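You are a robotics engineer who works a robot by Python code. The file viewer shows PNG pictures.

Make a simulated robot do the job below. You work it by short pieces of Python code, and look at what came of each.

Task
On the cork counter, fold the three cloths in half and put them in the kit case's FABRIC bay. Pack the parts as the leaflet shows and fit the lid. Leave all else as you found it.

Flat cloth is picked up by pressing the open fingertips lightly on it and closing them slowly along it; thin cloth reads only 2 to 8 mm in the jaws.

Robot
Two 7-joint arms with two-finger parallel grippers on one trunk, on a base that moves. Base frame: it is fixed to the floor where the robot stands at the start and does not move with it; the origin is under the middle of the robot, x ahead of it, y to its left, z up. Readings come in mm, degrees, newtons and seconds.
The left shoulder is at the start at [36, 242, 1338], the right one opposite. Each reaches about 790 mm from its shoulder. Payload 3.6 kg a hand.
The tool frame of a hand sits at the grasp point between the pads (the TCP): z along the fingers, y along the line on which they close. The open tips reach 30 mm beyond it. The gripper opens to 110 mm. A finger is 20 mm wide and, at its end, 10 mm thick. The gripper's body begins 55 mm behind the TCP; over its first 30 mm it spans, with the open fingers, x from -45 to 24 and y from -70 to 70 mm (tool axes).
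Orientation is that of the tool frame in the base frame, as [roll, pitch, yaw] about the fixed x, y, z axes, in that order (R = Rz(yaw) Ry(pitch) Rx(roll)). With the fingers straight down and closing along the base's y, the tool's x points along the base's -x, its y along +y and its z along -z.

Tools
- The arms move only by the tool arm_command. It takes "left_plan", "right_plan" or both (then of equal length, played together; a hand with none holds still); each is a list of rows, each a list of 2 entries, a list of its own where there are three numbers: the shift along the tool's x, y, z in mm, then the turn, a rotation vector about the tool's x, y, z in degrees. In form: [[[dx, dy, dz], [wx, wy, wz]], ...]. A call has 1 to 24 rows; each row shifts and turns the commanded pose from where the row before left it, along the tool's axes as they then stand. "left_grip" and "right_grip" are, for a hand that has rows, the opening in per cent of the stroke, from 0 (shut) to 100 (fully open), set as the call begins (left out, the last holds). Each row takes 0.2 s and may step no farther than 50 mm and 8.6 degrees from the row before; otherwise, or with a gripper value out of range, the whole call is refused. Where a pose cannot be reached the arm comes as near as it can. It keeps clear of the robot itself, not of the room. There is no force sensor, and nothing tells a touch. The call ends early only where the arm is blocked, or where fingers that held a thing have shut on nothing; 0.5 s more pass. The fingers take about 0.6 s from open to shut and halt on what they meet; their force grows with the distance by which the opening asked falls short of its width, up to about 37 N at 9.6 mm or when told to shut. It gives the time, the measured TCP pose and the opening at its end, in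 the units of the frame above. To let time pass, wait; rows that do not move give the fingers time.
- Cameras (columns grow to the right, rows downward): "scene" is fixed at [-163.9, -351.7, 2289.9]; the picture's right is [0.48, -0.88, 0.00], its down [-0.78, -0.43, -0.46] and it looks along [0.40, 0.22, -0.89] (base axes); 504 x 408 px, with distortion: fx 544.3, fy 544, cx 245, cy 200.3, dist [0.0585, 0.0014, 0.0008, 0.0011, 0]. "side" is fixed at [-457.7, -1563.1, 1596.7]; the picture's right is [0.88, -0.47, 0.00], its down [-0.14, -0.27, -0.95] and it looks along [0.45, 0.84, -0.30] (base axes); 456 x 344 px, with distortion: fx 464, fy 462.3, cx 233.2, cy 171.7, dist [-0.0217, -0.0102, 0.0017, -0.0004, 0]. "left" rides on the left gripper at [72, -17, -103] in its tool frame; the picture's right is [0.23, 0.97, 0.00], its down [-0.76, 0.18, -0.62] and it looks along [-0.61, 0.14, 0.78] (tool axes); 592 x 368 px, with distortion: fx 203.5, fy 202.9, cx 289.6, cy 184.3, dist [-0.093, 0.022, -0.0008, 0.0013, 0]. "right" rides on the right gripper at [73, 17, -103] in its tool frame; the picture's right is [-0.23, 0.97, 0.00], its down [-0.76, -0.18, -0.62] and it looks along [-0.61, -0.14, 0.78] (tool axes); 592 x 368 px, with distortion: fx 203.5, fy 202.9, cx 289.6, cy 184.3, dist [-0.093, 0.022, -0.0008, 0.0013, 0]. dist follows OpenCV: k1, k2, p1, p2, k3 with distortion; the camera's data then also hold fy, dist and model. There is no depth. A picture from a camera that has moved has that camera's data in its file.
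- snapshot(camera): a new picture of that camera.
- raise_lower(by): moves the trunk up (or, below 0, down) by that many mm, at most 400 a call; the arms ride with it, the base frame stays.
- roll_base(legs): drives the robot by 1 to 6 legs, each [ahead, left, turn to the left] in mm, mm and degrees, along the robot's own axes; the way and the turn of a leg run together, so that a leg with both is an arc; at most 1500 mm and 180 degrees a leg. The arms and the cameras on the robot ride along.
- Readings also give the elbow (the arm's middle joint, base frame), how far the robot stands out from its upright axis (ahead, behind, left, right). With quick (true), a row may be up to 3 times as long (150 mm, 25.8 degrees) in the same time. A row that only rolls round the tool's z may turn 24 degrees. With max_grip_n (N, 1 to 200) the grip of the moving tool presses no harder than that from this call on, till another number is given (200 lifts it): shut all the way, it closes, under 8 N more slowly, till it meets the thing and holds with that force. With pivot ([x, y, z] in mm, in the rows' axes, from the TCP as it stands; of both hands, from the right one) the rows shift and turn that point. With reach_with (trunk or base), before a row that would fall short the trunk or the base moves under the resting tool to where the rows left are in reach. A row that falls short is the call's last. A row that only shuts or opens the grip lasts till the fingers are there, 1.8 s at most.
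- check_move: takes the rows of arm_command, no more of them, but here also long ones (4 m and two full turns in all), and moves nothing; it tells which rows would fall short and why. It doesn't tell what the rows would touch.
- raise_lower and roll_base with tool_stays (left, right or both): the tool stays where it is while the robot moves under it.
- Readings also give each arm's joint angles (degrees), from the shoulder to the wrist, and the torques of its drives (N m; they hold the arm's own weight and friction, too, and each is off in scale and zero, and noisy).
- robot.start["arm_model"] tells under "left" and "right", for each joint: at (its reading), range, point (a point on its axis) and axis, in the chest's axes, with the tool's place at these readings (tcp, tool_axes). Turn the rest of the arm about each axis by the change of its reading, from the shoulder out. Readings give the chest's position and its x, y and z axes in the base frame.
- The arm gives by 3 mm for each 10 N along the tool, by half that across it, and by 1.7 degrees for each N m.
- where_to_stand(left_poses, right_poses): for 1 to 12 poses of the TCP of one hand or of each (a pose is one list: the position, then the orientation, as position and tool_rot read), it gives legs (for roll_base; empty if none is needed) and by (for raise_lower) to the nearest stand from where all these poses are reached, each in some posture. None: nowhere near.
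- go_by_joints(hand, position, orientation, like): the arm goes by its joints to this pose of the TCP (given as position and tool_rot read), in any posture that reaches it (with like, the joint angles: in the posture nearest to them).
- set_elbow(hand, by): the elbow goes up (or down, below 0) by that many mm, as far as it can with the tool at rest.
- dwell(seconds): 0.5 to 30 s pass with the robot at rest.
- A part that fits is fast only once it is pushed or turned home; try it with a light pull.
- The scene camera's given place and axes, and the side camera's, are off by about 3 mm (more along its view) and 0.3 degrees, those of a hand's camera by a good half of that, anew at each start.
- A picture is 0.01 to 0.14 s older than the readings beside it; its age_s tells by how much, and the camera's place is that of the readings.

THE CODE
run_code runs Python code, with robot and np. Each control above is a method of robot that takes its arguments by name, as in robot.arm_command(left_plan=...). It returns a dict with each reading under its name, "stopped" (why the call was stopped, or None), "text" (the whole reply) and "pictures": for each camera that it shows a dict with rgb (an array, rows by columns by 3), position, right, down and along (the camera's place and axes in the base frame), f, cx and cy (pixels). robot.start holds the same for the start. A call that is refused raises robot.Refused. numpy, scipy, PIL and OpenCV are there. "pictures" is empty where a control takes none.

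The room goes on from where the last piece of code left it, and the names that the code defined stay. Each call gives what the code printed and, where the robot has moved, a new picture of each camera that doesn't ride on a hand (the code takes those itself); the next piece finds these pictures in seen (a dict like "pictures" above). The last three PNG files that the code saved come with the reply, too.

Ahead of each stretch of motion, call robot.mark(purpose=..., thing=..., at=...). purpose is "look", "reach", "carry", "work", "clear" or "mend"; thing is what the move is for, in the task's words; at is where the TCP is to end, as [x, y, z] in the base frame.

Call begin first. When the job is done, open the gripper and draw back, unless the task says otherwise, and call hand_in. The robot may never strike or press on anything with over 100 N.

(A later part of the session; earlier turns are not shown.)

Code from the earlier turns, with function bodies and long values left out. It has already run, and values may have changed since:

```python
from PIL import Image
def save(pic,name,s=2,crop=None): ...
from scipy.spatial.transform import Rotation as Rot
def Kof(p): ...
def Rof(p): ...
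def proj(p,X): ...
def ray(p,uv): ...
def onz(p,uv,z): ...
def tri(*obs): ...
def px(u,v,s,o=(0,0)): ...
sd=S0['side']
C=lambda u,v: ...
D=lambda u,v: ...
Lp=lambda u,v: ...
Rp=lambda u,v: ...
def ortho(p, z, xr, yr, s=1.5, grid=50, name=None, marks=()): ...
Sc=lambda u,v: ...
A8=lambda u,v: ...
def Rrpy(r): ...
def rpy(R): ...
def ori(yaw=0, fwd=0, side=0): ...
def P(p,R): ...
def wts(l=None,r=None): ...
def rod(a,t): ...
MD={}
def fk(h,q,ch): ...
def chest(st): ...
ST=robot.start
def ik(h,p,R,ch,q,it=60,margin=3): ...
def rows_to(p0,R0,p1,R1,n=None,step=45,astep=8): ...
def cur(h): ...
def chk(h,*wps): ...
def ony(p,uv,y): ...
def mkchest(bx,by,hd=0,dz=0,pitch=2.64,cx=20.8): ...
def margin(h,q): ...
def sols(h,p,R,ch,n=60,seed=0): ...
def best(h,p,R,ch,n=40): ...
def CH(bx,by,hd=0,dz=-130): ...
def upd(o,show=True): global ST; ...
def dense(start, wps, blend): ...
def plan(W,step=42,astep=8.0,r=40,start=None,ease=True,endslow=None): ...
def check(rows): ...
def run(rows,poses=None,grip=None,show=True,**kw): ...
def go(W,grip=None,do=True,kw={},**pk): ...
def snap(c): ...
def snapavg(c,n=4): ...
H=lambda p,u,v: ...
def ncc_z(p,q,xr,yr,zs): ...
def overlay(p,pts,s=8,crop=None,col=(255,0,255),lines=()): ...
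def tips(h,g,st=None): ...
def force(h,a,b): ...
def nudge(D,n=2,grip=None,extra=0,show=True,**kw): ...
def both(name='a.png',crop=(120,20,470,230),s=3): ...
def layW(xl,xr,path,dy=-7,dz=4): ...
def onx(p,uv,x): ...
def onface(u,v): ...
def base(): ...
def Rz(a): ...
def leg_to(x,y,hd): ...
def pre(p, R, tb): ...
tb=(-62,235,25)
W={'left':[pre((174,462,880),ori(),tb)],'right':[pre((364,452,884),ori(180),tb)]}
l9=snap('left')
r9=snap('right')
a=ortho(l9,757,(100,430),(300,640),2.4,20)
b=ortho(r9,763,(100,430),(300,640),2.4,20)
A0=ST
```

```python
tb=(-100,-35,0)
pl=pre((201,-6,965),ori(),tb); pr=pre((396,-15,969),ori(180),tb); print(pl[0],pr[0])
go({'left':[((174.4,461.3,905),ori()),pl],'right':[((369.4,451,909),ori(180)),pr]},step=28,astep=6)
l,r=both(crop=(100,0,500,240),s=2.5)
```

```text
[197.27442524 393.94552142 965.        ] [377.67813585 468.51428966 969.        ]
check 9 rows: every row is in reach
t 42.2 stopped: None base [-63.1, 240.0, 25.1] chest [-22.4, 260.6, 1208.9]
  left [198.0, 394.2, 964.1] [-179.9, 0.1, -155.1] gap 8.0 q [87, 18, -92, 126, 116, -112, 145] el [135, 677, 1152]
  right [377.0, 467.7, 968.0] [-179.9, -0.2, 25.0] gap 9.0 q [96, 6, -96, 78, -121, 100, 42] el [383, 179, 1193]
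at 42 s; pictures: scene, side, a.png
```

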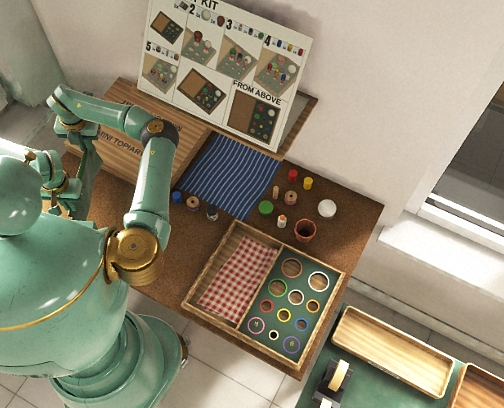

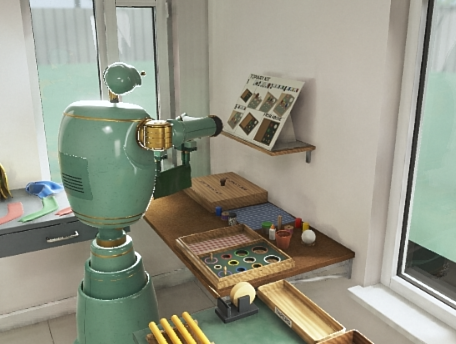

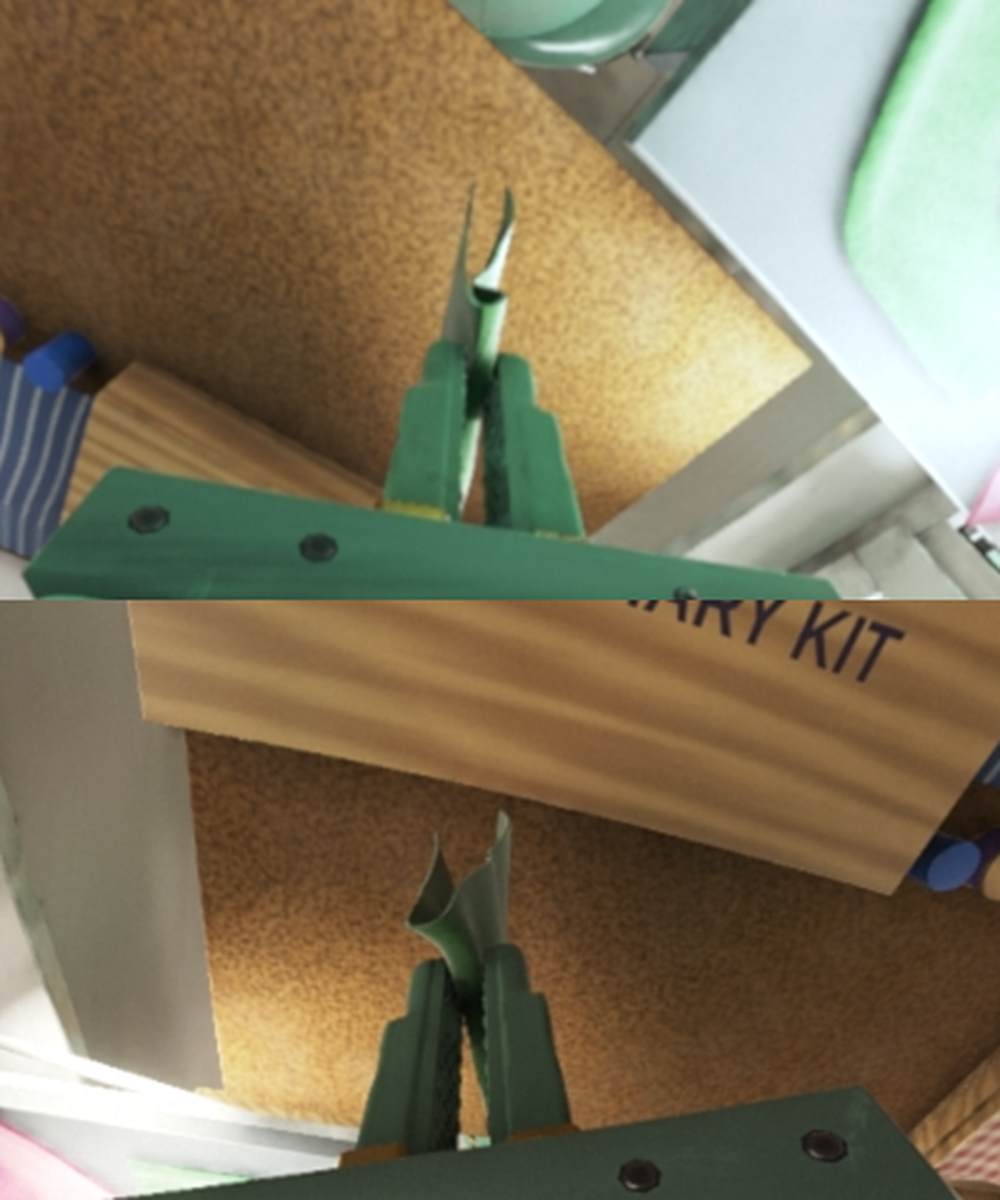

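```python
def arc(leg,pts,n=8):
    b=base(); out=[]
    for s in np.linspace(0,1,n+1):
        th=np.radians(leg[2])*s
        V=np.eye(2) if abs(th)<1e-6 else np.array([[np.sin(th),-(1-np.cos(th))],[1-np.cos(th),np.sin(th)]])/th
        d=Rz(b[2])@np.r_[V@np.array(leg[:2])*s,0]; o=np.array([b[0],b[1],0])
        out.append([(Rz(leg[2]*s)@(np.array(p)-o)+o+d).round(0).tolist() for p in [o]+pts])
    return out
leg=leg_to(*tb); p,R=cur('right')
for a in arc(leg,[p,p+R@[97,17,-110]]): print(a)
```

```text
[[-63.0, 240.0, 0.0], [377.0, 468.0, 968.0], [472.0, 493.0, 1078.0]]
[[-61.0, 205.0, 0.0], [391.0, 408.0, 968.0], [487.0, 428.0, 1078.0]]
[[-61.0, 170.0, 0.0], [401.0, 348.0, 968.0], [498.0, 363.0, 1078.0]]
[[-63.0, 135.0, 0.0], [409.0, 288.0, 968.0], [506.0, 297.0, 1078.0]]
[[-66.0, 100.0, 0.0], [413.0, 227.0, 968.0], [511.0, 231.0, 1078.0]]
[[-72.0, 66.0, 0.0], [413.0, 166.0, 968.0], [511.0, 165.0, 1078.0]]
[[-80.0, 32.0, 0.0], [411.0, 105.0, 968.0], [508.0, 99.0, 1078.0]]
[[-89.0, -2.0, 0.0], [404.0, 45.0, 968.0], [502.0, 33.0, 1078.0]]
[[-100.0, -35.0, 0.0], [395.0, -15.0, 968.0], [492.0, -33.0, 1078.0]]
at 42 s; pictures: none, as the robot has not moved
```

```python
def legs_via(*tbs):
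    global ST
    keep=ST; out=[]
    for t in tbs:
        out.append(leg_to(*t)); ST=dict(ST); ST['robot x, y, heading']=list(t)
    ST=keep; return out
robot.mark(purpose='carry',thing='green cloth',at=[201,-108,812])
o=upd(robot.roll_base(legs=legs_via((-92,110,13),tb)))
l10=snap('left');r10=snap('right'); s=snapavg('side'); save(s,'b.png',8,(140,140,300,290))
a=ortho(l10,790,(120,470),(-200,60),3,20); b=ortho(r10,795,(120,470),(-200,60),3,20)
Image.fromarray(np.hstack([np.array(a),np.array(b)])).save('a.png')
```

```text
t 45.3 stopped: None base [-100.9, -36.9, 0.3] chest [-52.9, -35.6, 1208.9]
  left [203.8, -8.3, 964.0] [-179.9, 0.0, 179.6] gap 8.0 q [87, 18, -92, 126, 116, -112, 144] el [267, 274, 1152]
  right [396.9, -18.5, 968.0] [-180.0, -0.1, -0.2] gap 9.0 q [96, 6, -96, 78, -121, 100, 42] el [280, -282, 1193]
at 45 s; pictures: scene, side, b.png, a.png
```

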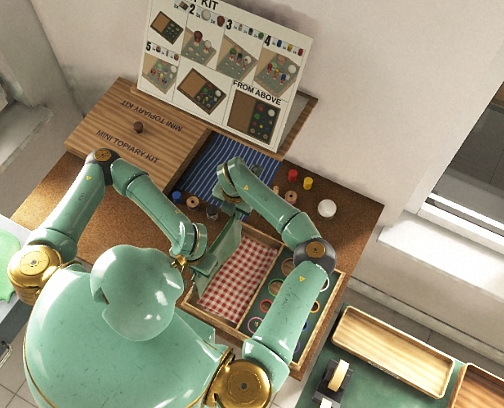

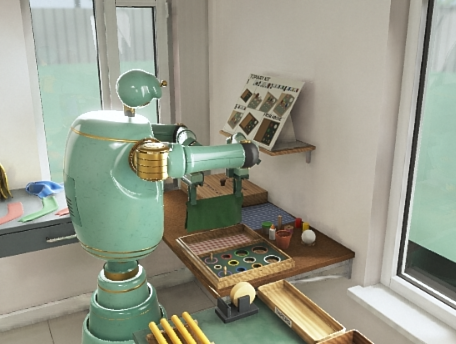

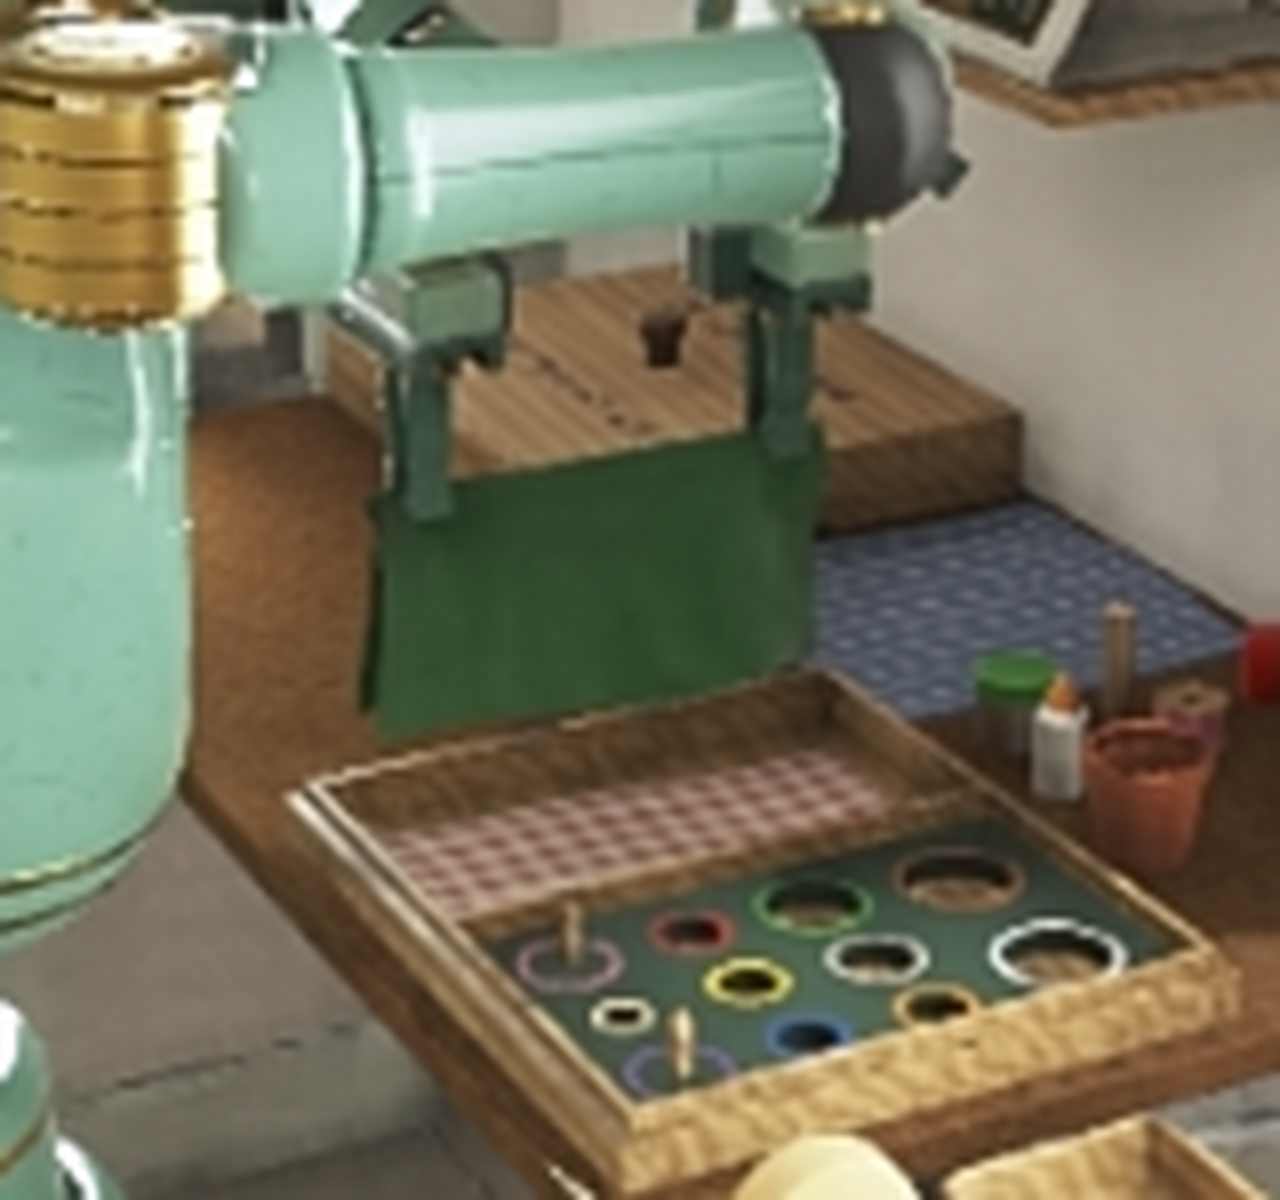

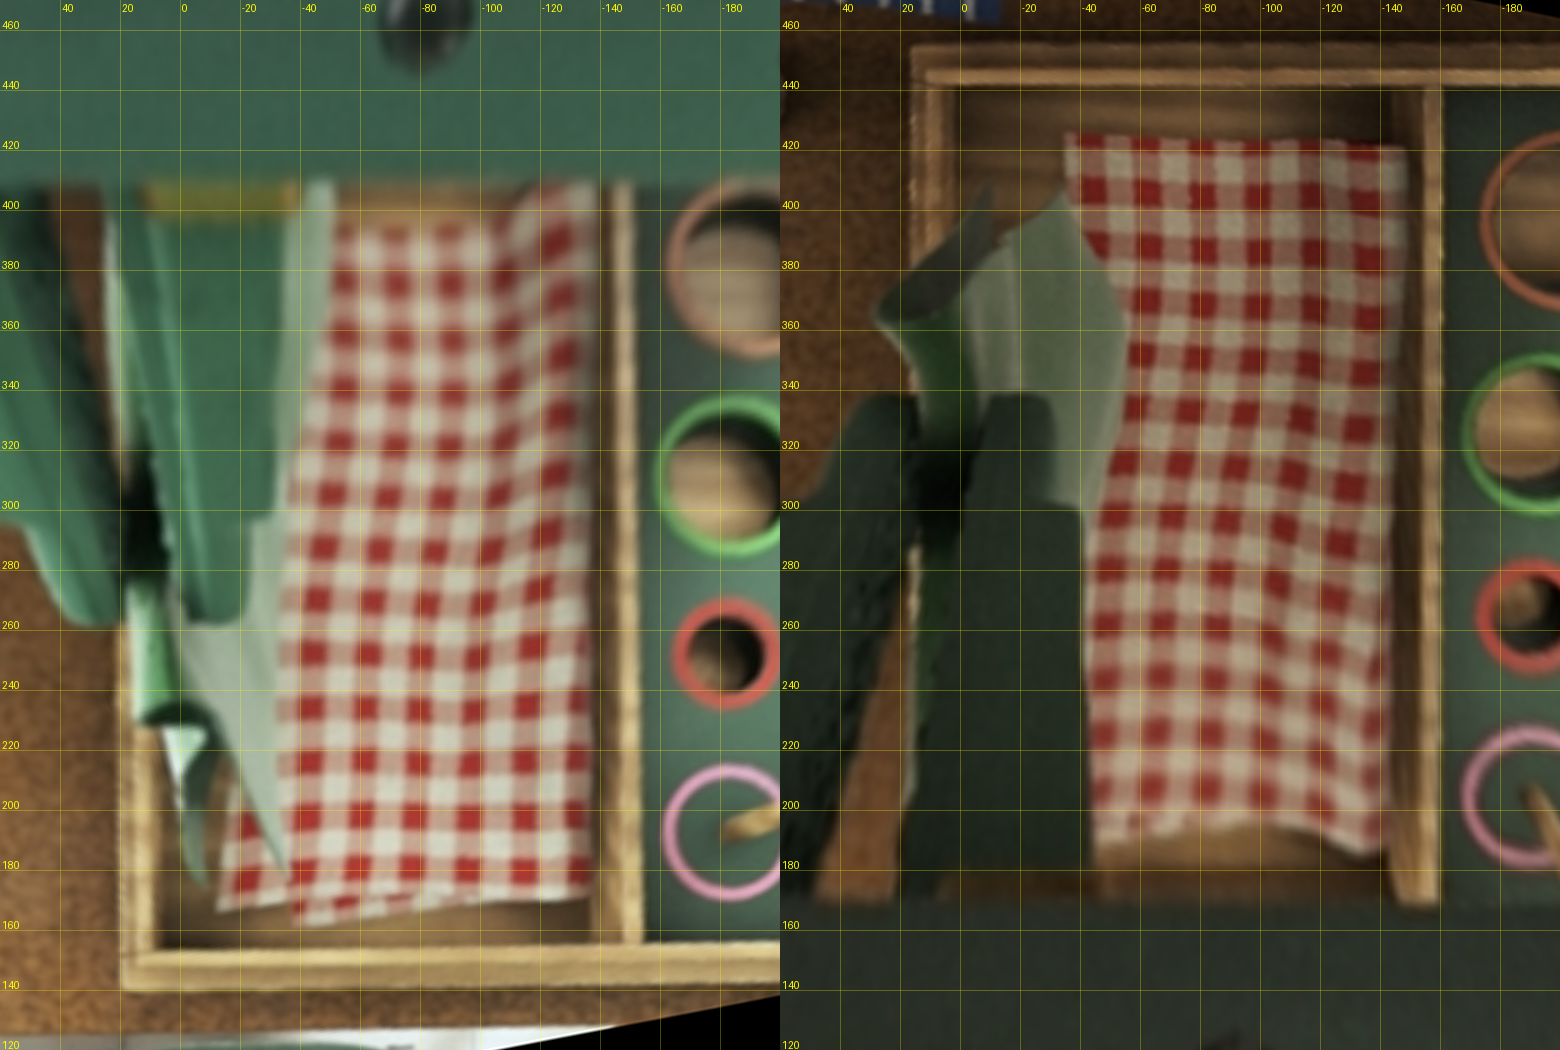

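```python
W=layW(201,395.5,[(34,925,0),(30,900,0),(-25,893,0),(-78,852,10),(-110,813,17)],dy=-8)
W['right'][-1]=((395.5,-121,817),ori(180,0,22))
go(W,step=20,r=15)
l,r=both(crop=(60,0,540,240),s=2.8)
```

```text
check 14 rows: every row is in reach
t 51.9 stopped: None base [-100.8, -36.7, 0.3] chest [-53.0, -36.3, 1209.5]
  left [201.4, -110.4, 813.7] [163.1, 0.5, -179.8] gap 8.0 q [71, -12, -106, 84, 107, -117, 141] el [230, 114, 1066]
  right [394.9, -122.1, 816.5] [-157.9, -0.2, -0.1] gap 9.0 q [70, 30, -89, 84, -117, 67, 33] el [220, -409, 1077]
at 52 s; pictures: scene, side, a.png
```

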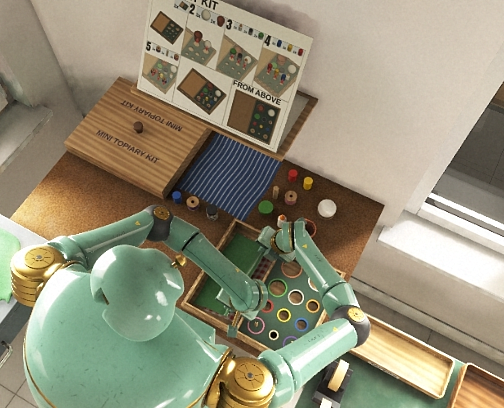

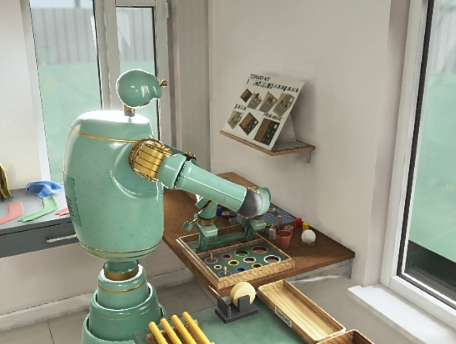

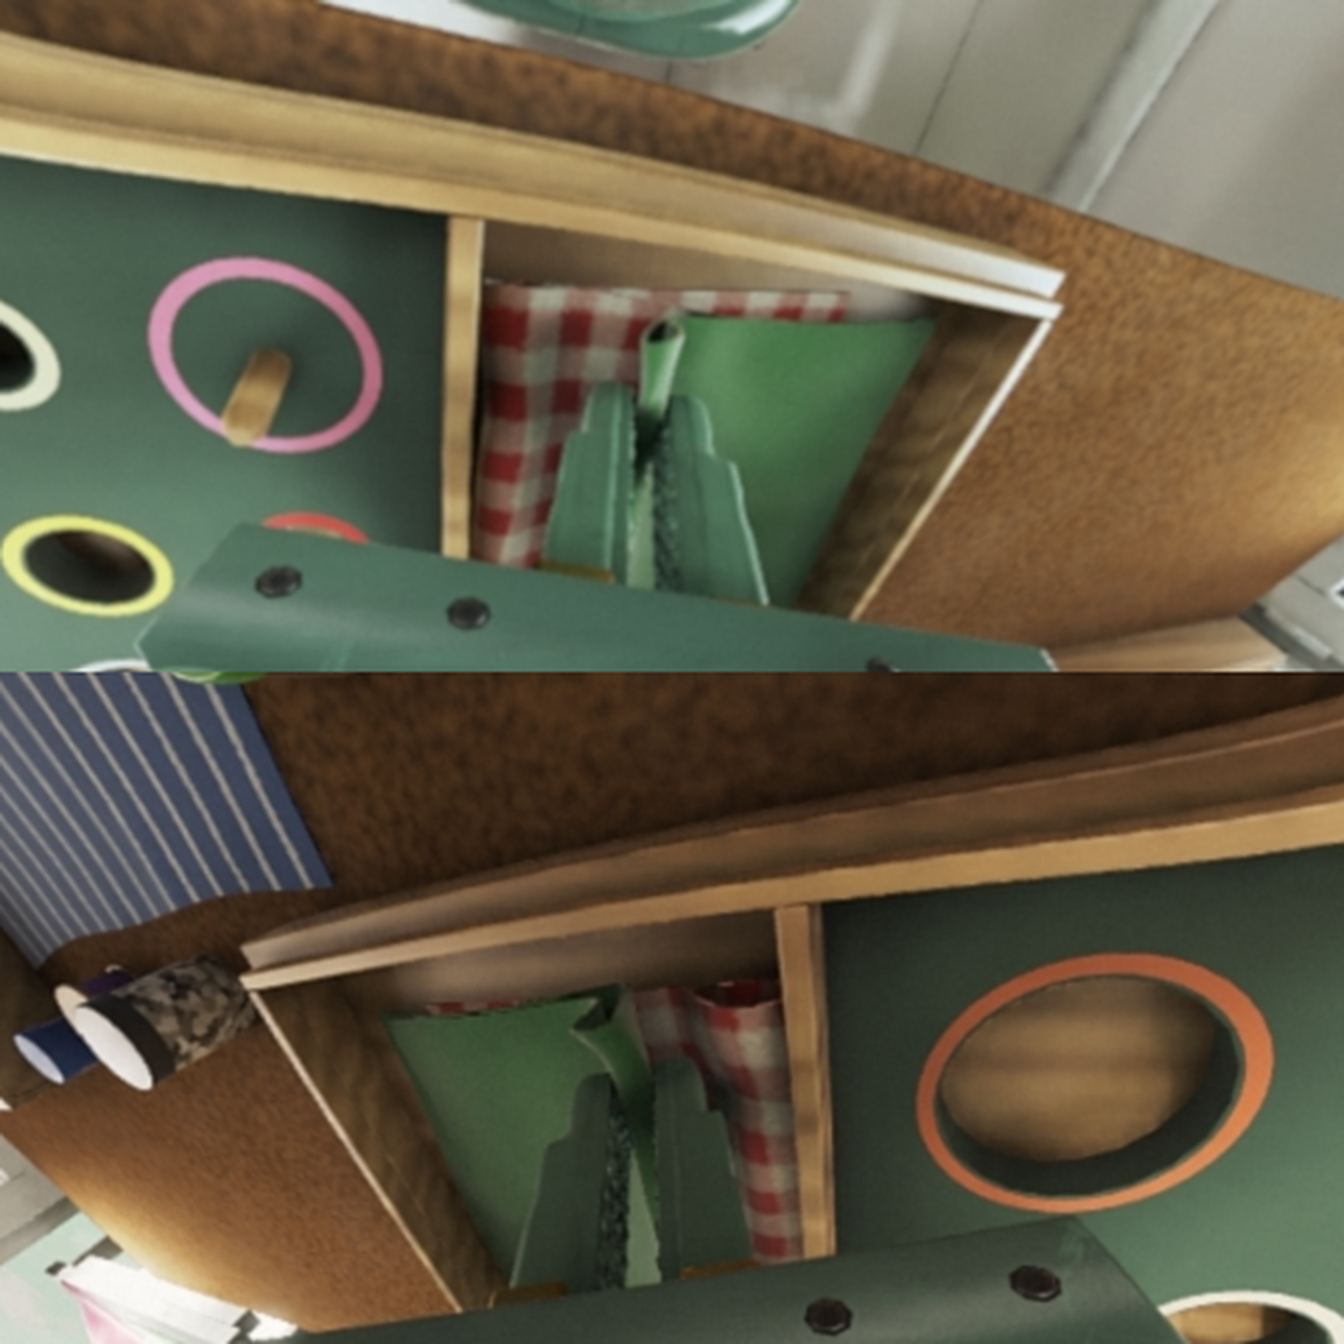

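```python
robot.mark(purpose='clear',thing='green cloth',at=[210,-60,900])
o=nudge({'left':(0,-3,0),'right':(0,-3,0)},n=1,grip={'left':19,'right':19})
go({'left':[((201,-123,822),ori(0,0,17)),((201,-130,845),ori(0,0,12)),((230,-60,900),ori())],'right':[((395,-135,825),ori(180,0,22)),((395,-145,848),ori(180,0,18)),((390,-110,900),ori(180))]},step=25,r=8)
l11,r11=both('b.png',crop=(60,0,540,240),s=2.8)
a=ortho(l11,773,(120,470),(-200,60),3,20); b=ortho(r11,778,(120,470),(-200,60),3,20)
Image.fromarray(np.hstack([np.array(a),np.array(b)])).save('a.png')
```

```text
left moved [-0.3 -2.7 -0.7] at [201.1, -113.1, 813.0] [162.9, -0.2, -179.8] gap 18.9 dF [-3.2 -0.2 -0.7]
right moved [ 0.4 -2.1  0.7] at [395.3, -124.2, 817.2] [-158.0, -0.2, -0.1] gap 19.1 dF [ 3.2 -0.1 -0.2]
check 7 rows: every row is in reach
t 54.5 stopped: None base [-100.8, -36.7, 0.3] chest [-53.0, -35.9, 1209.6]
  left [229.8, -60.1, 900.9] [-179.7, 0.3, 179.6] gap 18.9 q [77, 10, -93, 110, 104, -111, 137] el [258, 229, 1095]
  right [390.2, -110.4, 900.0] [180.0, 0.3, 0.2] gap 19.1 q [89, 21, -100, 88, -125, 92, 41] el [264, -362, 1157]
at 54 s; pictures: scene, side, b.png, a.png
```

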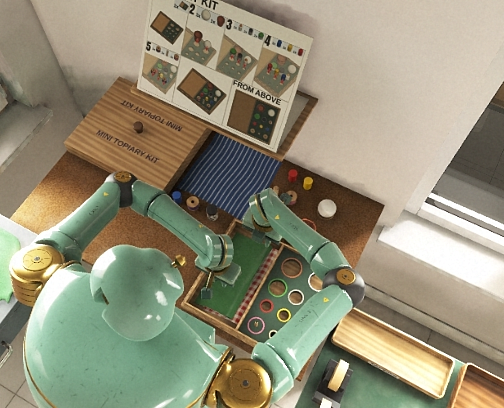

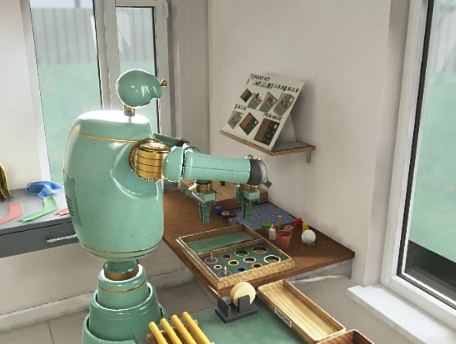

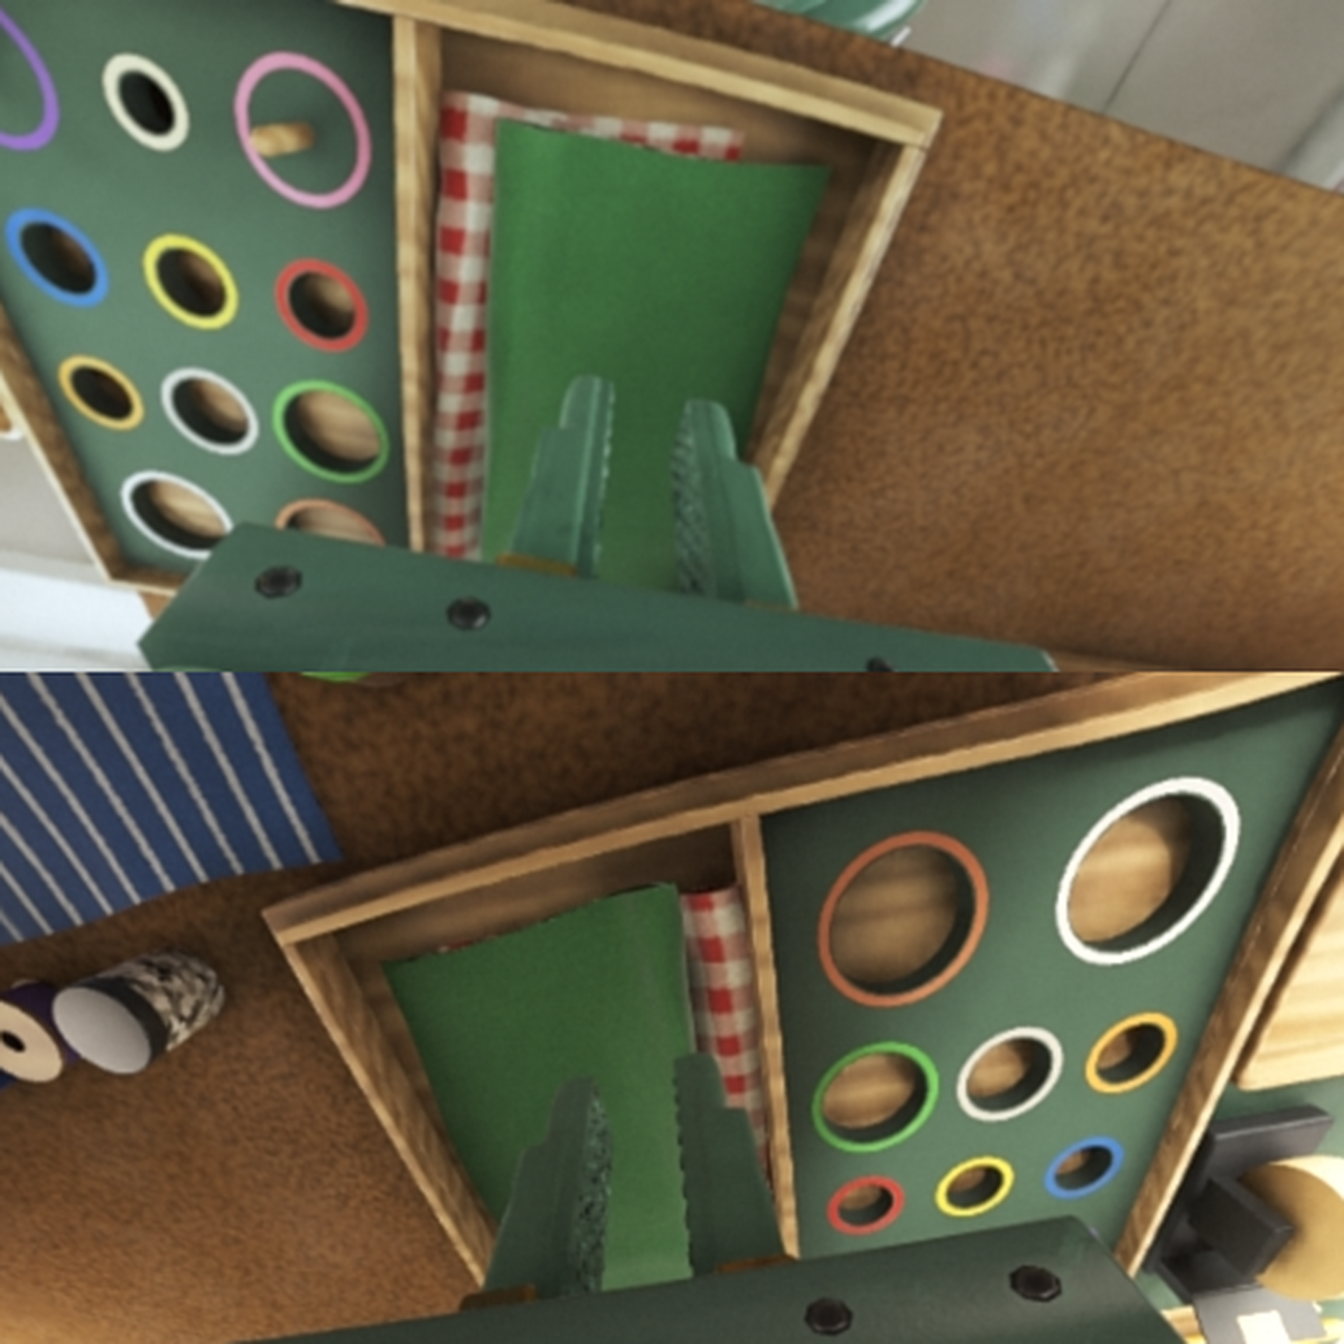

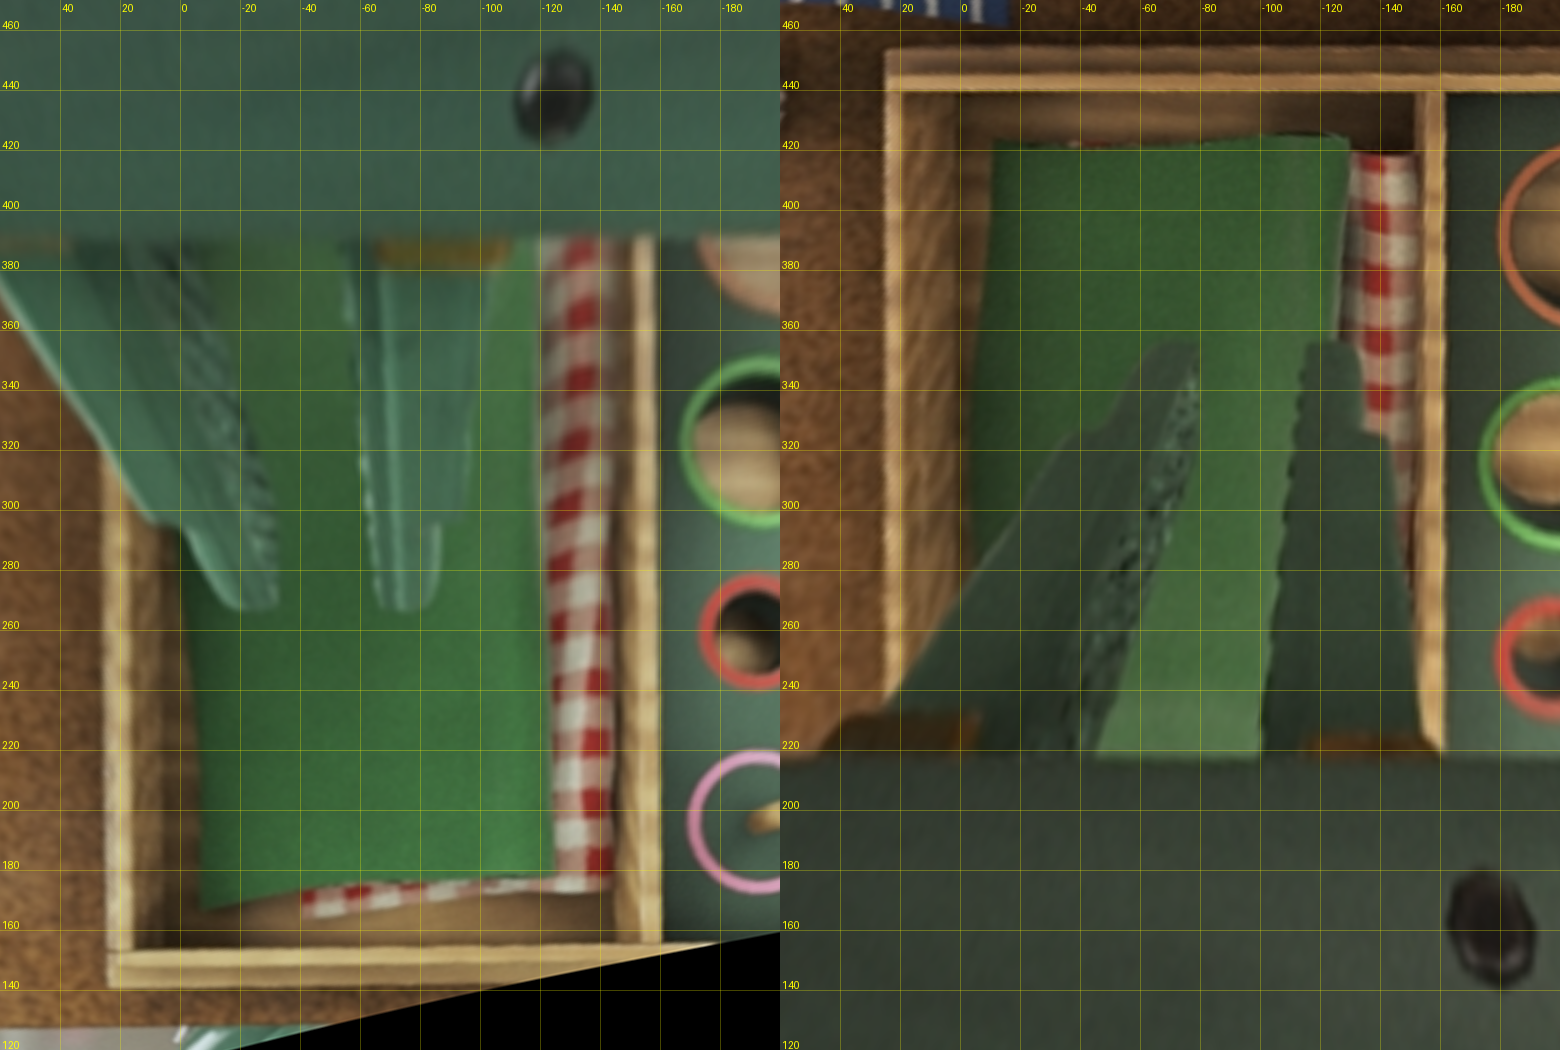

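```python
# wrist size from the start picture
def onface_at(p,uv,X):
    n=np.array(X[:2])-p['position'][:2]; n/=np.linalg.norm(n); t=np.array([n[1],-n[0]]); d=ray(p,uv)[0]; s=((np.array(X[:2])-p['position'][:2])@n)/(d[:2]@n); Y=p['position']+s*d; return round((Y[:2]-X[:2])@t),round(Y[2]-X[2])
X=np.array([348,-469.6,982.4])
for nm,uv in dict(top=(1240,72),right=(1352,160),fore_top=(1100,112),fore_bot=(1100,290),cam_l=(928,430),cam_b=(985,487),cable=(1060,348),bodyR=(1352,500)).items(): print(nm,onface_at(sd,px(*uv,9,(160,150)),X))
print('shelf underside',onface_at(sd,px(1062,126,8,(140,140)),np.array([512,-88,0])),onface_at(sd,px(1062,100,8,(140,140)),np.array([512,-88,0])))
def sim(h,q,poses,ch):
    out=[]
    for p,R in poses:
        q,e,pts=ik(h,np.array(p,float),R,ch,q,margin=1); out.append((q,e,pts))
    return out
ch=chest(ST)
for h,q0,st0 in (('left',[87,18,-92,126,116,-112,144],((203.8,-8.3,964),ori())),('right',[96,6,-96,78,-121,100,42],((396.9,-18.5,968),ori(180)))):
    rows,poses=plan({h:W[h]+[cur(h)]},start={h:st0},step=20)
    s=sim(h,q0,poses[h],ch); print(h,s[-1][0].round(),s[-1][2][3].round(),ST[h+'_joint angles'],ST[h+'_elbow'])
```

```text
top (3, 234)
right (41, 204)
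fore_top (-43, 218)
fore_bot (-41, 154)
cam_l (-99, 100)
cam_b (-79, 80)
cable (-54, 133)
bodyR (47, 82)
shelf underside (0, 1108) (0, 1121)
left [  77.    9.  -93.  110.  104. -111.  137.] [ 258.  229. 1095.] [76.6, 9.5, -92.9, 110.5, 104.4, -111.2, 137.0] [258.1, 228.9, 1095.1]
right [  89.   21. -100.   88. -125.   92.   41.] [ 264. -362. 1157.] [88.7, 20.9, -99.5, 88.5, -125.2, 92.5, 41.4] [264.2, -362.0, 1157.0]
at 54 s; pictures: none, as the robot has not moved
```

```python
def boxpts(lo,hi,st=12):
    g=[np.linspace(lo[i],hi[i],max(2,int((hi[i]-lo[i])/st)+1)) for i in range(3)]; X=np.stack(np.meshgrid(*g),-1).reshape(-1,3)
    return X[((np.abs(X-lo)<1e-6)|(np.abs(X-hi)<1e-6)).any(1)]
def handpts(h,g):
    s=1 if h=='right' else -1; F=[]
    for k in (-1,1):
        for (t,z0,z1) in ((10,14,30),(19,-55,14)):
            y=sorted([k*g/2,k*(g/2+t)]); F.append(boxpts(np.array([-10,y[0],z0]),np.array([10,y[1],z1]),5))
    body=np.vstack([boxpts(np.array([-45,-72,-85]),np.array([24,72,-55])),boxpts(np.array([-45,-82,-112]),np.array([30,82,-70]))])
    cam=boxpts(np.array([55,s*17-22,-135]),np.array([100,s*17+22,-80]))
    return {'fing':np.vstack(F),'body':body,'cam':cam}
def dbox(X,lo,hi):
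    d=np.maximum(np.array(lo)-X,X-np.array(hi)); return np.linalg.norm(np.maximum(d,0),axis=1)+np.minimum(d.max(1),0)
def dcyl(X,c,r,z1):
    d=np.c_[np.linalg.norm(X[:,:2]-c,axis=1)-r,X[:,2]-z1]; return np.linalg.norm(np.maximum(d,0),axis=1)+np.minimum(d.max(1),0)
OB={'shelf':('b',(510,-90,1106),(730,388,1122)),'leaflet':('b',(520,-70,1122),(730,372,1390)),'wall':('b',(727,-2000,0),(900,2000,3000)),
 'bracket':('b',(700,-75,1035),(730,-35,1106)),'bracket2':('b',(700,335,1035),(730,375,1106)),
 'lid':('b',(405,249,700),(724,620,815)),'knob':('c',(561,438),14,845),
 'wN':('b',(139,-348,700),(153,21,793)),'wF':('b',(441,-348,700),(455,21,793)),'wL':('b',(139,7,700),(455,21,793)),'wR':('b',(139,-348,700),(455,-334,793)),
 'div':('b',(150,-156,700),(445,-147,790)),'insert':('b',(150,-340,700),(445,-150,781)),'peg1':('c',(192,-190),4,812),'peg2':('c',(192,-300),4,812),
 'dark':('c',(431,86),19,811),'purple':('c',(435,159),20,789),'blue':('c',(427,213),13,797),'green':('c',(521,-49),23,804),'glue':('c',(510,-112),13,828),
 'pot':('c',(510,-189),32,821),'dowel':('c',(585,-50),8,828),'pink':('c',(602,-97),20,791),'ball':('c',(615,-214),28,816),'red':('c',(672,-68),13,797),'yellow':('c',(671,-122),13,797)}
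def clear1(h,p,R,pts,g,skip=()):
    S={k:(p+v@R.T,0) for k,v in handpts(h,g).items()}
    t=np.linspace(0,1,14)[:,None]
    S['wrist']=(p+np.outer(np.linspace(-120,-190,5),R[:,2]),45)
    S['fore']=(pts[3]*(1-t)+pts[5]*t,np.interp(t[:,0],[0,.35,.6,1],[56,48,36,36])); S['upper']=(pts[1]*(1-t)+pts[3]*t,58)
    out={}
    for k,o in OB.items():
        if k in skip: continue
        for n,(X,r) in S.items():
            d=((dbox(X,o[1],o[2]) if o[0]=='b' else dcyl(X,o[1],o[2],o[3]))-r).min()
            out[(k,n)]=d
    return out
def audit(poses,g,ch=None,q0=None,skip=(),lim=25,quiet=False):
    ch=ch or chest(ST); res={}; ok=1e9
    for h in poses:
        s=sim(h,(q0 or {}).get(h,ST[h+'_joint angles']),poses[h],ch); m={}
        for i,((p,R),(q,e,pts)) in enumerate(zip(poses[h],s)):
            for k,d in clear1(h,np.array(p,float),R,pts,g,skip).items():
                if k not in m or d<m[k][0]: m[k]=(d,i)
        Q=np.array([x[0] for x in s]); r=MD[h]['rng']; mg=np.minimum(Q-r[:,0],r[:,1]-Q).min(0)
        if not quiet: print(h,'n',len(s),'err',round(max(x[1] for x in s),1),'margins',mg.round().astype(int).tolist(),'end q',Q[-1].round().astype(int).tolist(),'el',s[-1][2][3].round().astype(int).tolist(),'|',[(k,round(v[0]),v[1]) for k,v in sorted(m.items(),key=lambda a:a[1][0]) if v[0]<lim][:7])
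        res[h]=Q[-1]
    return res
def chest_at(tb):
    b=base(); c,R=chest(ST); M=Rz(tb[2]-b[2]); return M@(c-[b[0],b[1],0])+[tb[0],tb[1],0],M@R
tb=(20,116,0)
apL=((525,211,875),ori(-90,28)); apR=((525,21,879),ori(90,28))
W1={'left':[pre(*apL,tb)],'right':[pre(*apR,tb)]}
rows1,poses1=plan(W1); q1=audit(poses1,50)
W2={'left':[((597,211,825),ori(-90,0)),((597,211,788),ori(-90))],'right':[((597,21,829),ori(90,0)),((597,21,792),ori(90))]}
rows2,poses2=plan(W2,start={'left':apL,'right':apR},step=20); q2=audit(poses2,50,chest_at(tb),q1,lim=45)
W3={'left':[((590,211,850),ori(-90,12)),((545,211,925),ori(-90,45)),((440,211,975),ori(-90,25))],'right':[((590,21,854),ori(90,12)),((545,21,929),ori(90,45)),((440,21,979),ori(90,25))]}
rows3,poses3=plan(W3,start={h:W2[h][-1] for h in W2},step=20,r=25); q3=audit(poses3,9,chest_at(tb),q2,lim=45)
```

```text
left n 13 err 0.0 margins [93, 33, 54, 34, 60, 47, 40] end q [72, 29, -89, 105, 66, -95, 20] el [224, 333, 1083] | []
right n 13 err 0.3 margins [82, 45, 46, 39, 1, 72, 19] end q [82, 28, -101, 105, -163, 87, 153] el [243, -399, 1124] | []
left n 7 err 0.3 margins [96, 30, 58, 43, 68, 71, 147] end q [71, 7, -84, 45, 94, -87, -25] el [370, 366, 1070] | [(('shelf', 'wrist'), 25, 1), (('shelf', 'fore'), 26, 3), (('lid', 'fing'), 28, 2), (('lid', 'body'), 31, 6), (('leaflet', 'wrist'), 44, 1)]
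right n 7 err 0.3 margins [89, 30, 47, 43, 7, 79, 24] end q [76, 7, -95, 45, -124, 82, 108] el [376, -133, 1089] | [(('shelf', 'fore'), 12, 3), (('shelf', 'wrist'), 22, 1), (('leaflet', 'fore'), 31, 3), (('leaflet', 'wrist'), 40, 1), (('green', 'fing'), 41, 2), (('dowel', 'body'), 43, 6), (('dowel', 'cam'), 44, 6)]
left n 15 err 0.2 margins [86, 33, 55, 16, 71, 48, 129] end q [84, 33, -89, 128, 91, -116, 43] el [360, 501, 1143] | [(('shelf', 'wrist'), 13, 4), (('shelf', 'fore'), 19, 4), (('shelf', 'body'), 23, 10), (('lid', 'fing'), 28, 0), (('leaflet', 'wrist'), 30, 4), (('leaflet', 'fore'), 37, 4), (('lid', 'body'), 39, 0)]
right n 15 err 12.2 margins [64, 33, 29, 16, 1, 72, 1] end q [106, 29, -111, 128, -147, 92, 167] el [370, -254, 1241] | [(('shelf', 'fore'), 9, 3), (('shelf', 'wrist'), 9, 4), (('shelf', 'body'), 20, 10), (('leaflet', 'wrist'), 26, 4), (('leaflet', 'fore'), 27, 3), (('leaflet', 'body'), 39, 10)]
at 54 s; pictures: none, as the robot has not moved
```

```python
def elbow_q(h,q,by,ch=None):
    ch=ch or chest(ST); q=np.array(q,float); p,R,pts,axs=fk(h,q,ch); z0=pts[3][2]
    for i in range(400):
        pp,RR,pts,axs=fk(h,q,ch); rem=z0+by-pts[3][2]
        if abs(rem)<1: break
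        J=np.r_[np.cross(axs,pp-pts).T,200*axs.T]; nv=np.linalg.svd(J)[2][-1]
        dz=(np.cross(axs[:3],pts[3]-pts[:3])[:,2]*nv[:3]).sum()
        q=q+np.degrees(nv*np.clip(rem/dz,-.03,.03)); q,e,_=ik(h,p,R,ch,q,margin=1)
    return q
def pair(path,yl=211,yr=21): return {'left':[((x,yl,z),ori(-90,t)) for x,z,t in path],'right':[((x,yr,z+4),ori(90,t)) for x,z,t in path]}
for by in (-50,-90):
    print('elbow',by)
    q0={'left':ST['left_joint angles'],'right':elbow_q('right',ST['right_joint angles'],by)}; print(q0['right'].round())
    ap=pair([(520,850,12)])
    W1={h:[pre(*ap[h][0],tb)] for h in ap}
    rows1,poses1=plan(W1); q1=audit(poses1,50,q0=q0)
    W2=pair([(597,825,0),(597,788,0)])
    rows2,poses2=plan(W2,start={h:ap[h][0] for h in ap},step=20); q2=audit(poses2,50,chest_at(tb),q1,lim=40)
    W3=pair([(590,842,3),(510,865,20),(488,945,24),(430,965,10)])
    rows3,poses3=plan(W3,start={h:W2[h][-1] for h in W2},step=20,r=25); q3=audit(poses3,9,chest_at(tb),q2,lim=40)
    W4={'left':[((298-67,34+67,965),ori(-45)),((201,34,950),ori())],'right':[((298+67,26-67,969),ori(135)),((395,26,954),ori(180))]}
    M=np.array([-120,-151,0])
    rows4,poses4=plan(W4,start={h:(np.array(W3[h][-1][0])+M,W3[h][-1][1]) for h in W3},step=20,r=40); q4=audit(poses4,9,chest_at((-100,-35,0)),q3,lim=40)
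    W5=layW(201,395.5,[(30,900,0),(-25,893,0),(-78,852,10),(-113,820,17)],dy=-8)
    rows5,poses5=plan(W5,start={h:W4[h][-1] for h in W4},step=20,r=15); q5=audit(poses5,9,chest_at((-100,-35,0)),q4,lim=20)
```

```text
elbow -50
[  78.   21.  -84.   88. -142.  107.   32.]
left n 13 err 0.2 margins [94, 33, 55, 34, 60, 50, 41] end q [66, 25, -80, 94, 82, -100, 9] el [221, 314, 1061] | [(('dark', 'fing'), 15, 12)]
right n 13 err 0.3 margins [94, 45, 64, 50, 1, 56, 49] end q [64, 25, -76, 94, -163, 103, 123] el [218, -381, 1052] | []
left n 7 err 0.3 margins [101, 29, 67, 43, 73, 65, 148] end q [68, 6, -76, 45, 89, -91, -24] el [364, 363, 1059] | [(('lid', 'fing'), 28, 3), (('shelf', 'wrist'), 29, 0), (('lid', 'body'), 31, 6), (('shelf', 'fore'), 35, 3)]
right n 7 err 0.3 margins [101, 29, 71, 43, 3, 61, 51] end q [67, 6, -73, 45, -149, 93, 100] el [361, -129, 1057] | [(('shelf', 'wrist'), 25, 0), (('shelf', 'fore'), 34, 0), (('green', 'fing'), 38, 1)]
left n 15 err 0.2 margins [90, 31, 65, 23, 58, 46, 136] end q [80, 32, -82, 121, 106, -118, 36] el [358, 497, 1128] | [(('shelf', 'body'), 21, 12), (('shelf', 'wrist'), 22, 4), (('shelf', 'fore'), 27, 3), (('lid', 'fing'), 28, 0), (('leaflet', 'wrist'), 38, 4), (('leaflet', 'body'), 39, 12)]
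right n 15 err 0.2 margins [87, 31, 58, 23, 1, 49, 31] end q [83, 32, -85, 121, -149, 115, 139] el [358, -266, 1142] | [(('shelf', 'body'), 17, 12), (('shelf', 'wrist'), 18, 4), (('shelf', 'fore'), 25, 3), (('leaflet', 'wrist'), 34, 4), (('leaflet', 'body'), 36, 12)]
left n 13 err 0.2 margins [80, 49, 49, 10, 50, 46, 32] end q [90, 26, -98, 132, 110, -105, 140] el [259, 317, 1164] | []
right n 13 err 0.3 margins [77, 21, 51, 26, 16, 50, 37] end q [93, -2, -96, 69, -123, 100, 41] el [276, -235, 1181] | [(('shelf', 'cam'), 23, 12)]
left n 12 err 0.3 margins [82, 9, 38, 13, 54, 53, 30] end q [75, -14, -109, 83, 110, -111, 139] el [239, 105, 1088] | [(('div', 'fing'), 18, 11)]
right n 12 err 0.2 margins [78, 20, 49, 60, 38, 65, 129] end q [73, 28, -91, 84, -121, 73, 35] el [228, -398, 1086] | [(('div', 'fing'), 16, 11)]
elbow -90
[  68.   19.  -71.   88. -159.  120.   22.]
left n 13 err 0.2 margins [94, 33, 55, 34, 60, 50, 41] end q [66, 25, -80, 94, 82, -100, 9] el [221, 314, 1061] | [(('dark', 'fing'), 15, 12)]
right n 13 err 0.2 margins [103, 42, 71, 50, 1, 44, 49] end q [64, 25, -76, 94, -163, 103, 123] el [218, -381, 1052] | []
left n 7 err 0.3 margins [101, 29, 67, 43, 73, 65, 148] end q [68, 6, -76, 45, 89, -91, -24] el [364, 363, 1059] | [(('lid', 'fing'), 28, 3), (('shelf', 'wrist'), 29, 0), (('lid', 'body'), 31, 6), (('shelf', 'fore'), 35, 3)]
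right n 7 err 0.3 margins [101, 29, 71, 43, 3, 61, 51] end q [67, 6, -73, 45, -149, 93, 100] el [361, -129, 1057] | [(('shelf', 'wrist'), 25, 0), (('shelf', 'fore'), 34, 0), (('green', 'fing'), 38, 1)]
left n 15 err 0.2 margins [90, 31, 65, 23, 58, 46, 136] end q [80, 32, -82, 121, 106, -118, 36] el [358, 497, 1128] | [(('shelf', 'body'), 21, 12), (('shelf', 'wrist'), 22, 4), (('shelf', 'fore'), 27, 3), (('lid', 'fing'), 28, 0), (('leaflet', 'wrist'), 38, 4), (('leaflet', 'body'), 39, 12)]
right n 15 err 0.2 margins [87, 31, 58, 23, 1, 49, 31] end q [83, 32, -85, 121, -149, 115, 139] el [358, -266, 1142] | [(('shelf', 'body'), 17, 12), (('shelf', 'wrist'), 18, 4), (('shelf', 'fore'), 25, 3), (('leaflet', 'wrist'), 34, 4), (('leaflet', 'body'), 36, 12)]
left n 13 err 0.2 margins [80, 49, 49, 10, 50, 46, 32] end q [90, 26, -98, 132, 110, -105, 140] el [259, 317, 1164] | []
right n 13 err 0.3 margins [77, 21, 51, 26, 16, 50, 37] end q [93, -2, -96, 69, -123, 100, 41] el [276, -235, 1181] | [(('shelf', 'cam'), 23, 12)]
left n 12 err 0.3 margins [82, 9, 38, 13, 54, 53, 30] end q [75, -14, -109, 83, 110, -111, 139] el [239, 105, 1088] | [(('div', 'fing'), 18, 11)]
right n 12 err 0.2 margins [78, 20, 49, 60, 38, 65, 129] end q [73, 28, -91, 84, -121, 73, 35] el [228, -398, 1086] | [(('div', 'fing'), 16, 11)]
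at 54 s; pictures: none, as the robot has not moved
```

```python
robot.mark(purpose='reach',thing='blue cloth',at=[597,211,790])
o=upd(robot.set_elbow(hand='right',by=-38))
ap=pair([(518,852,9)])
W1={h:[pre(*ap[h][0],tb)] for h in ap}
rows1,poses1=plan(W1); q1=audit(poses1,50)
if check(rows1):
    run(rows1,poses1,{'left':50,'right':50})
    # clearance along the roll
    for s in (0.25,.5,.75,1):
        b=base(); t=b+(np.array(tb)-b)*s; d=np.r_[(t-b)[:2],0]
        m=[]
        for h in ('left','right'):
            p,R,pts,_=fk(h,ST[h+'_joint angles'],chest_at(t)); c=clear1(h,cur(h)[0]+d,cur(h)[1],pts,50); k=min(c,key=c.get); m.append((k,round(c[k])))
        print(s,m)
```

```text
t 55.2 stopped: None base [-100.8, -36.7, 0.3] chest [-52.7, -36.0, 1208.5]
  left [230.1, -60.3, 900.7] [-179.8, 0.2, 179.7] gap 18.9 q [77, 9, -93, 110, 105, -111, 137] el [258, 228, 1095]
  right [390.0, -110.4, 899.9] [-179.9, 0.3, 0.3] gap 19.1 q [82, 22, -89, 89, -136, 102, 36] el [256, -365, 1125]
left n 13 err 0.3 margins [94, 33, 55, 34, 60, 50, 41] end q [66, 25, -78, 92, 86, -103, 8] el [222, 311, 1058] | [(('dark', 'fing'), 15, 12)]
right n 13 err 0.2 margins [89, 45, 59, 51, 1, 57, 52] end q [64, 24, -74, 92, -163, 107, 120] el [218, -377, 1048] | []
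check 13 rows: every row is in reach
t 58.9 stopped: None base [-100.8, -36.7, 0.3] chest [-53.2, -36.1, 1209.9]
  left [395.8, 60.5, 852.3] [170.9, -0.2, 90.6] gap 50.0 q [67, 25, -80, 93, 86, -102, 8] el [223, 311, 1062]
  right [397.8, -129.2, 856.3] [-171.0, 0.1, -89.6] gap 50.2 q [74, 25, -88, 92, -149, 96, 130] el [237, -384, 1090]
0.25 [(('dark', 'fing'), 10), (('glue', 'fing'), 31)]
0.5 [(('dark', 'fing'), 23), (('green', 'fing'), 28)]
0.75 [(('purple', 'fing'), 28), (('green', 'fing'), 27)]
1 [(('shelf', 'wrist'), 25), (('shelf', 'wrist'), 21)]
at 59 s; pictures: scene, side
```

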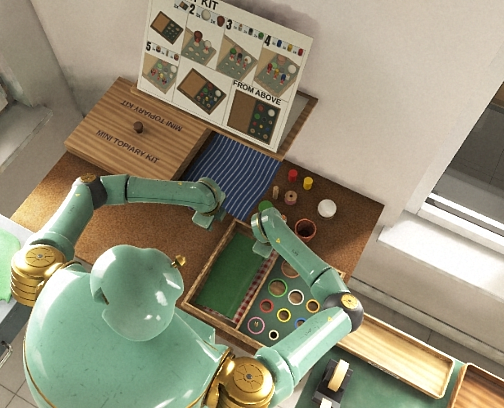

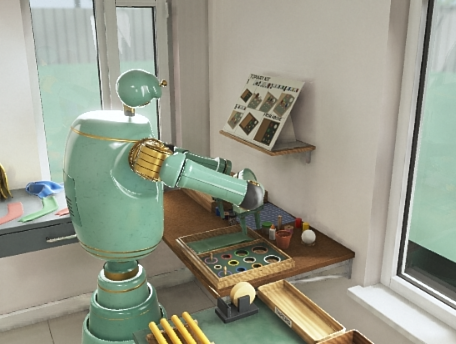

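```python
o=upd(robot.roll_base(legs=[leg_to(18,116,0)]))
l12=snap('left');r12=snap('right')
a=ortho(l12,758,(400,760),(-60,290),2.3,20); b=ortho(r12,763,(400,760),(-60,290),2.3,20)
Image.fromarray(np.hstack([np.array(a),np.array(b)])).save('a.png'); s=snapavg('side'); save(s,'b.png',6,(110,100,330,300))
```

```text
t 61.2 stopped: None base [20.9, 115.5, -0.1] chest [68.0, 112.8, 1210.0]
  left [517.8, 206.6, 852.5] [170.8, -0.2, 90.2] gap 50.0 q [67, 25, -80, 93, 86, -102, 8] el [347, 458, 1063]
  right [518.7, 16.9, 857.1] [-170.9, 0.1, -90.0] gap 50.2 q [74, 25, -88, 92, -149, 96, 130] el [356, -237, 1090]
at 61 s; pictures: scene, side, a.png, b.png
```

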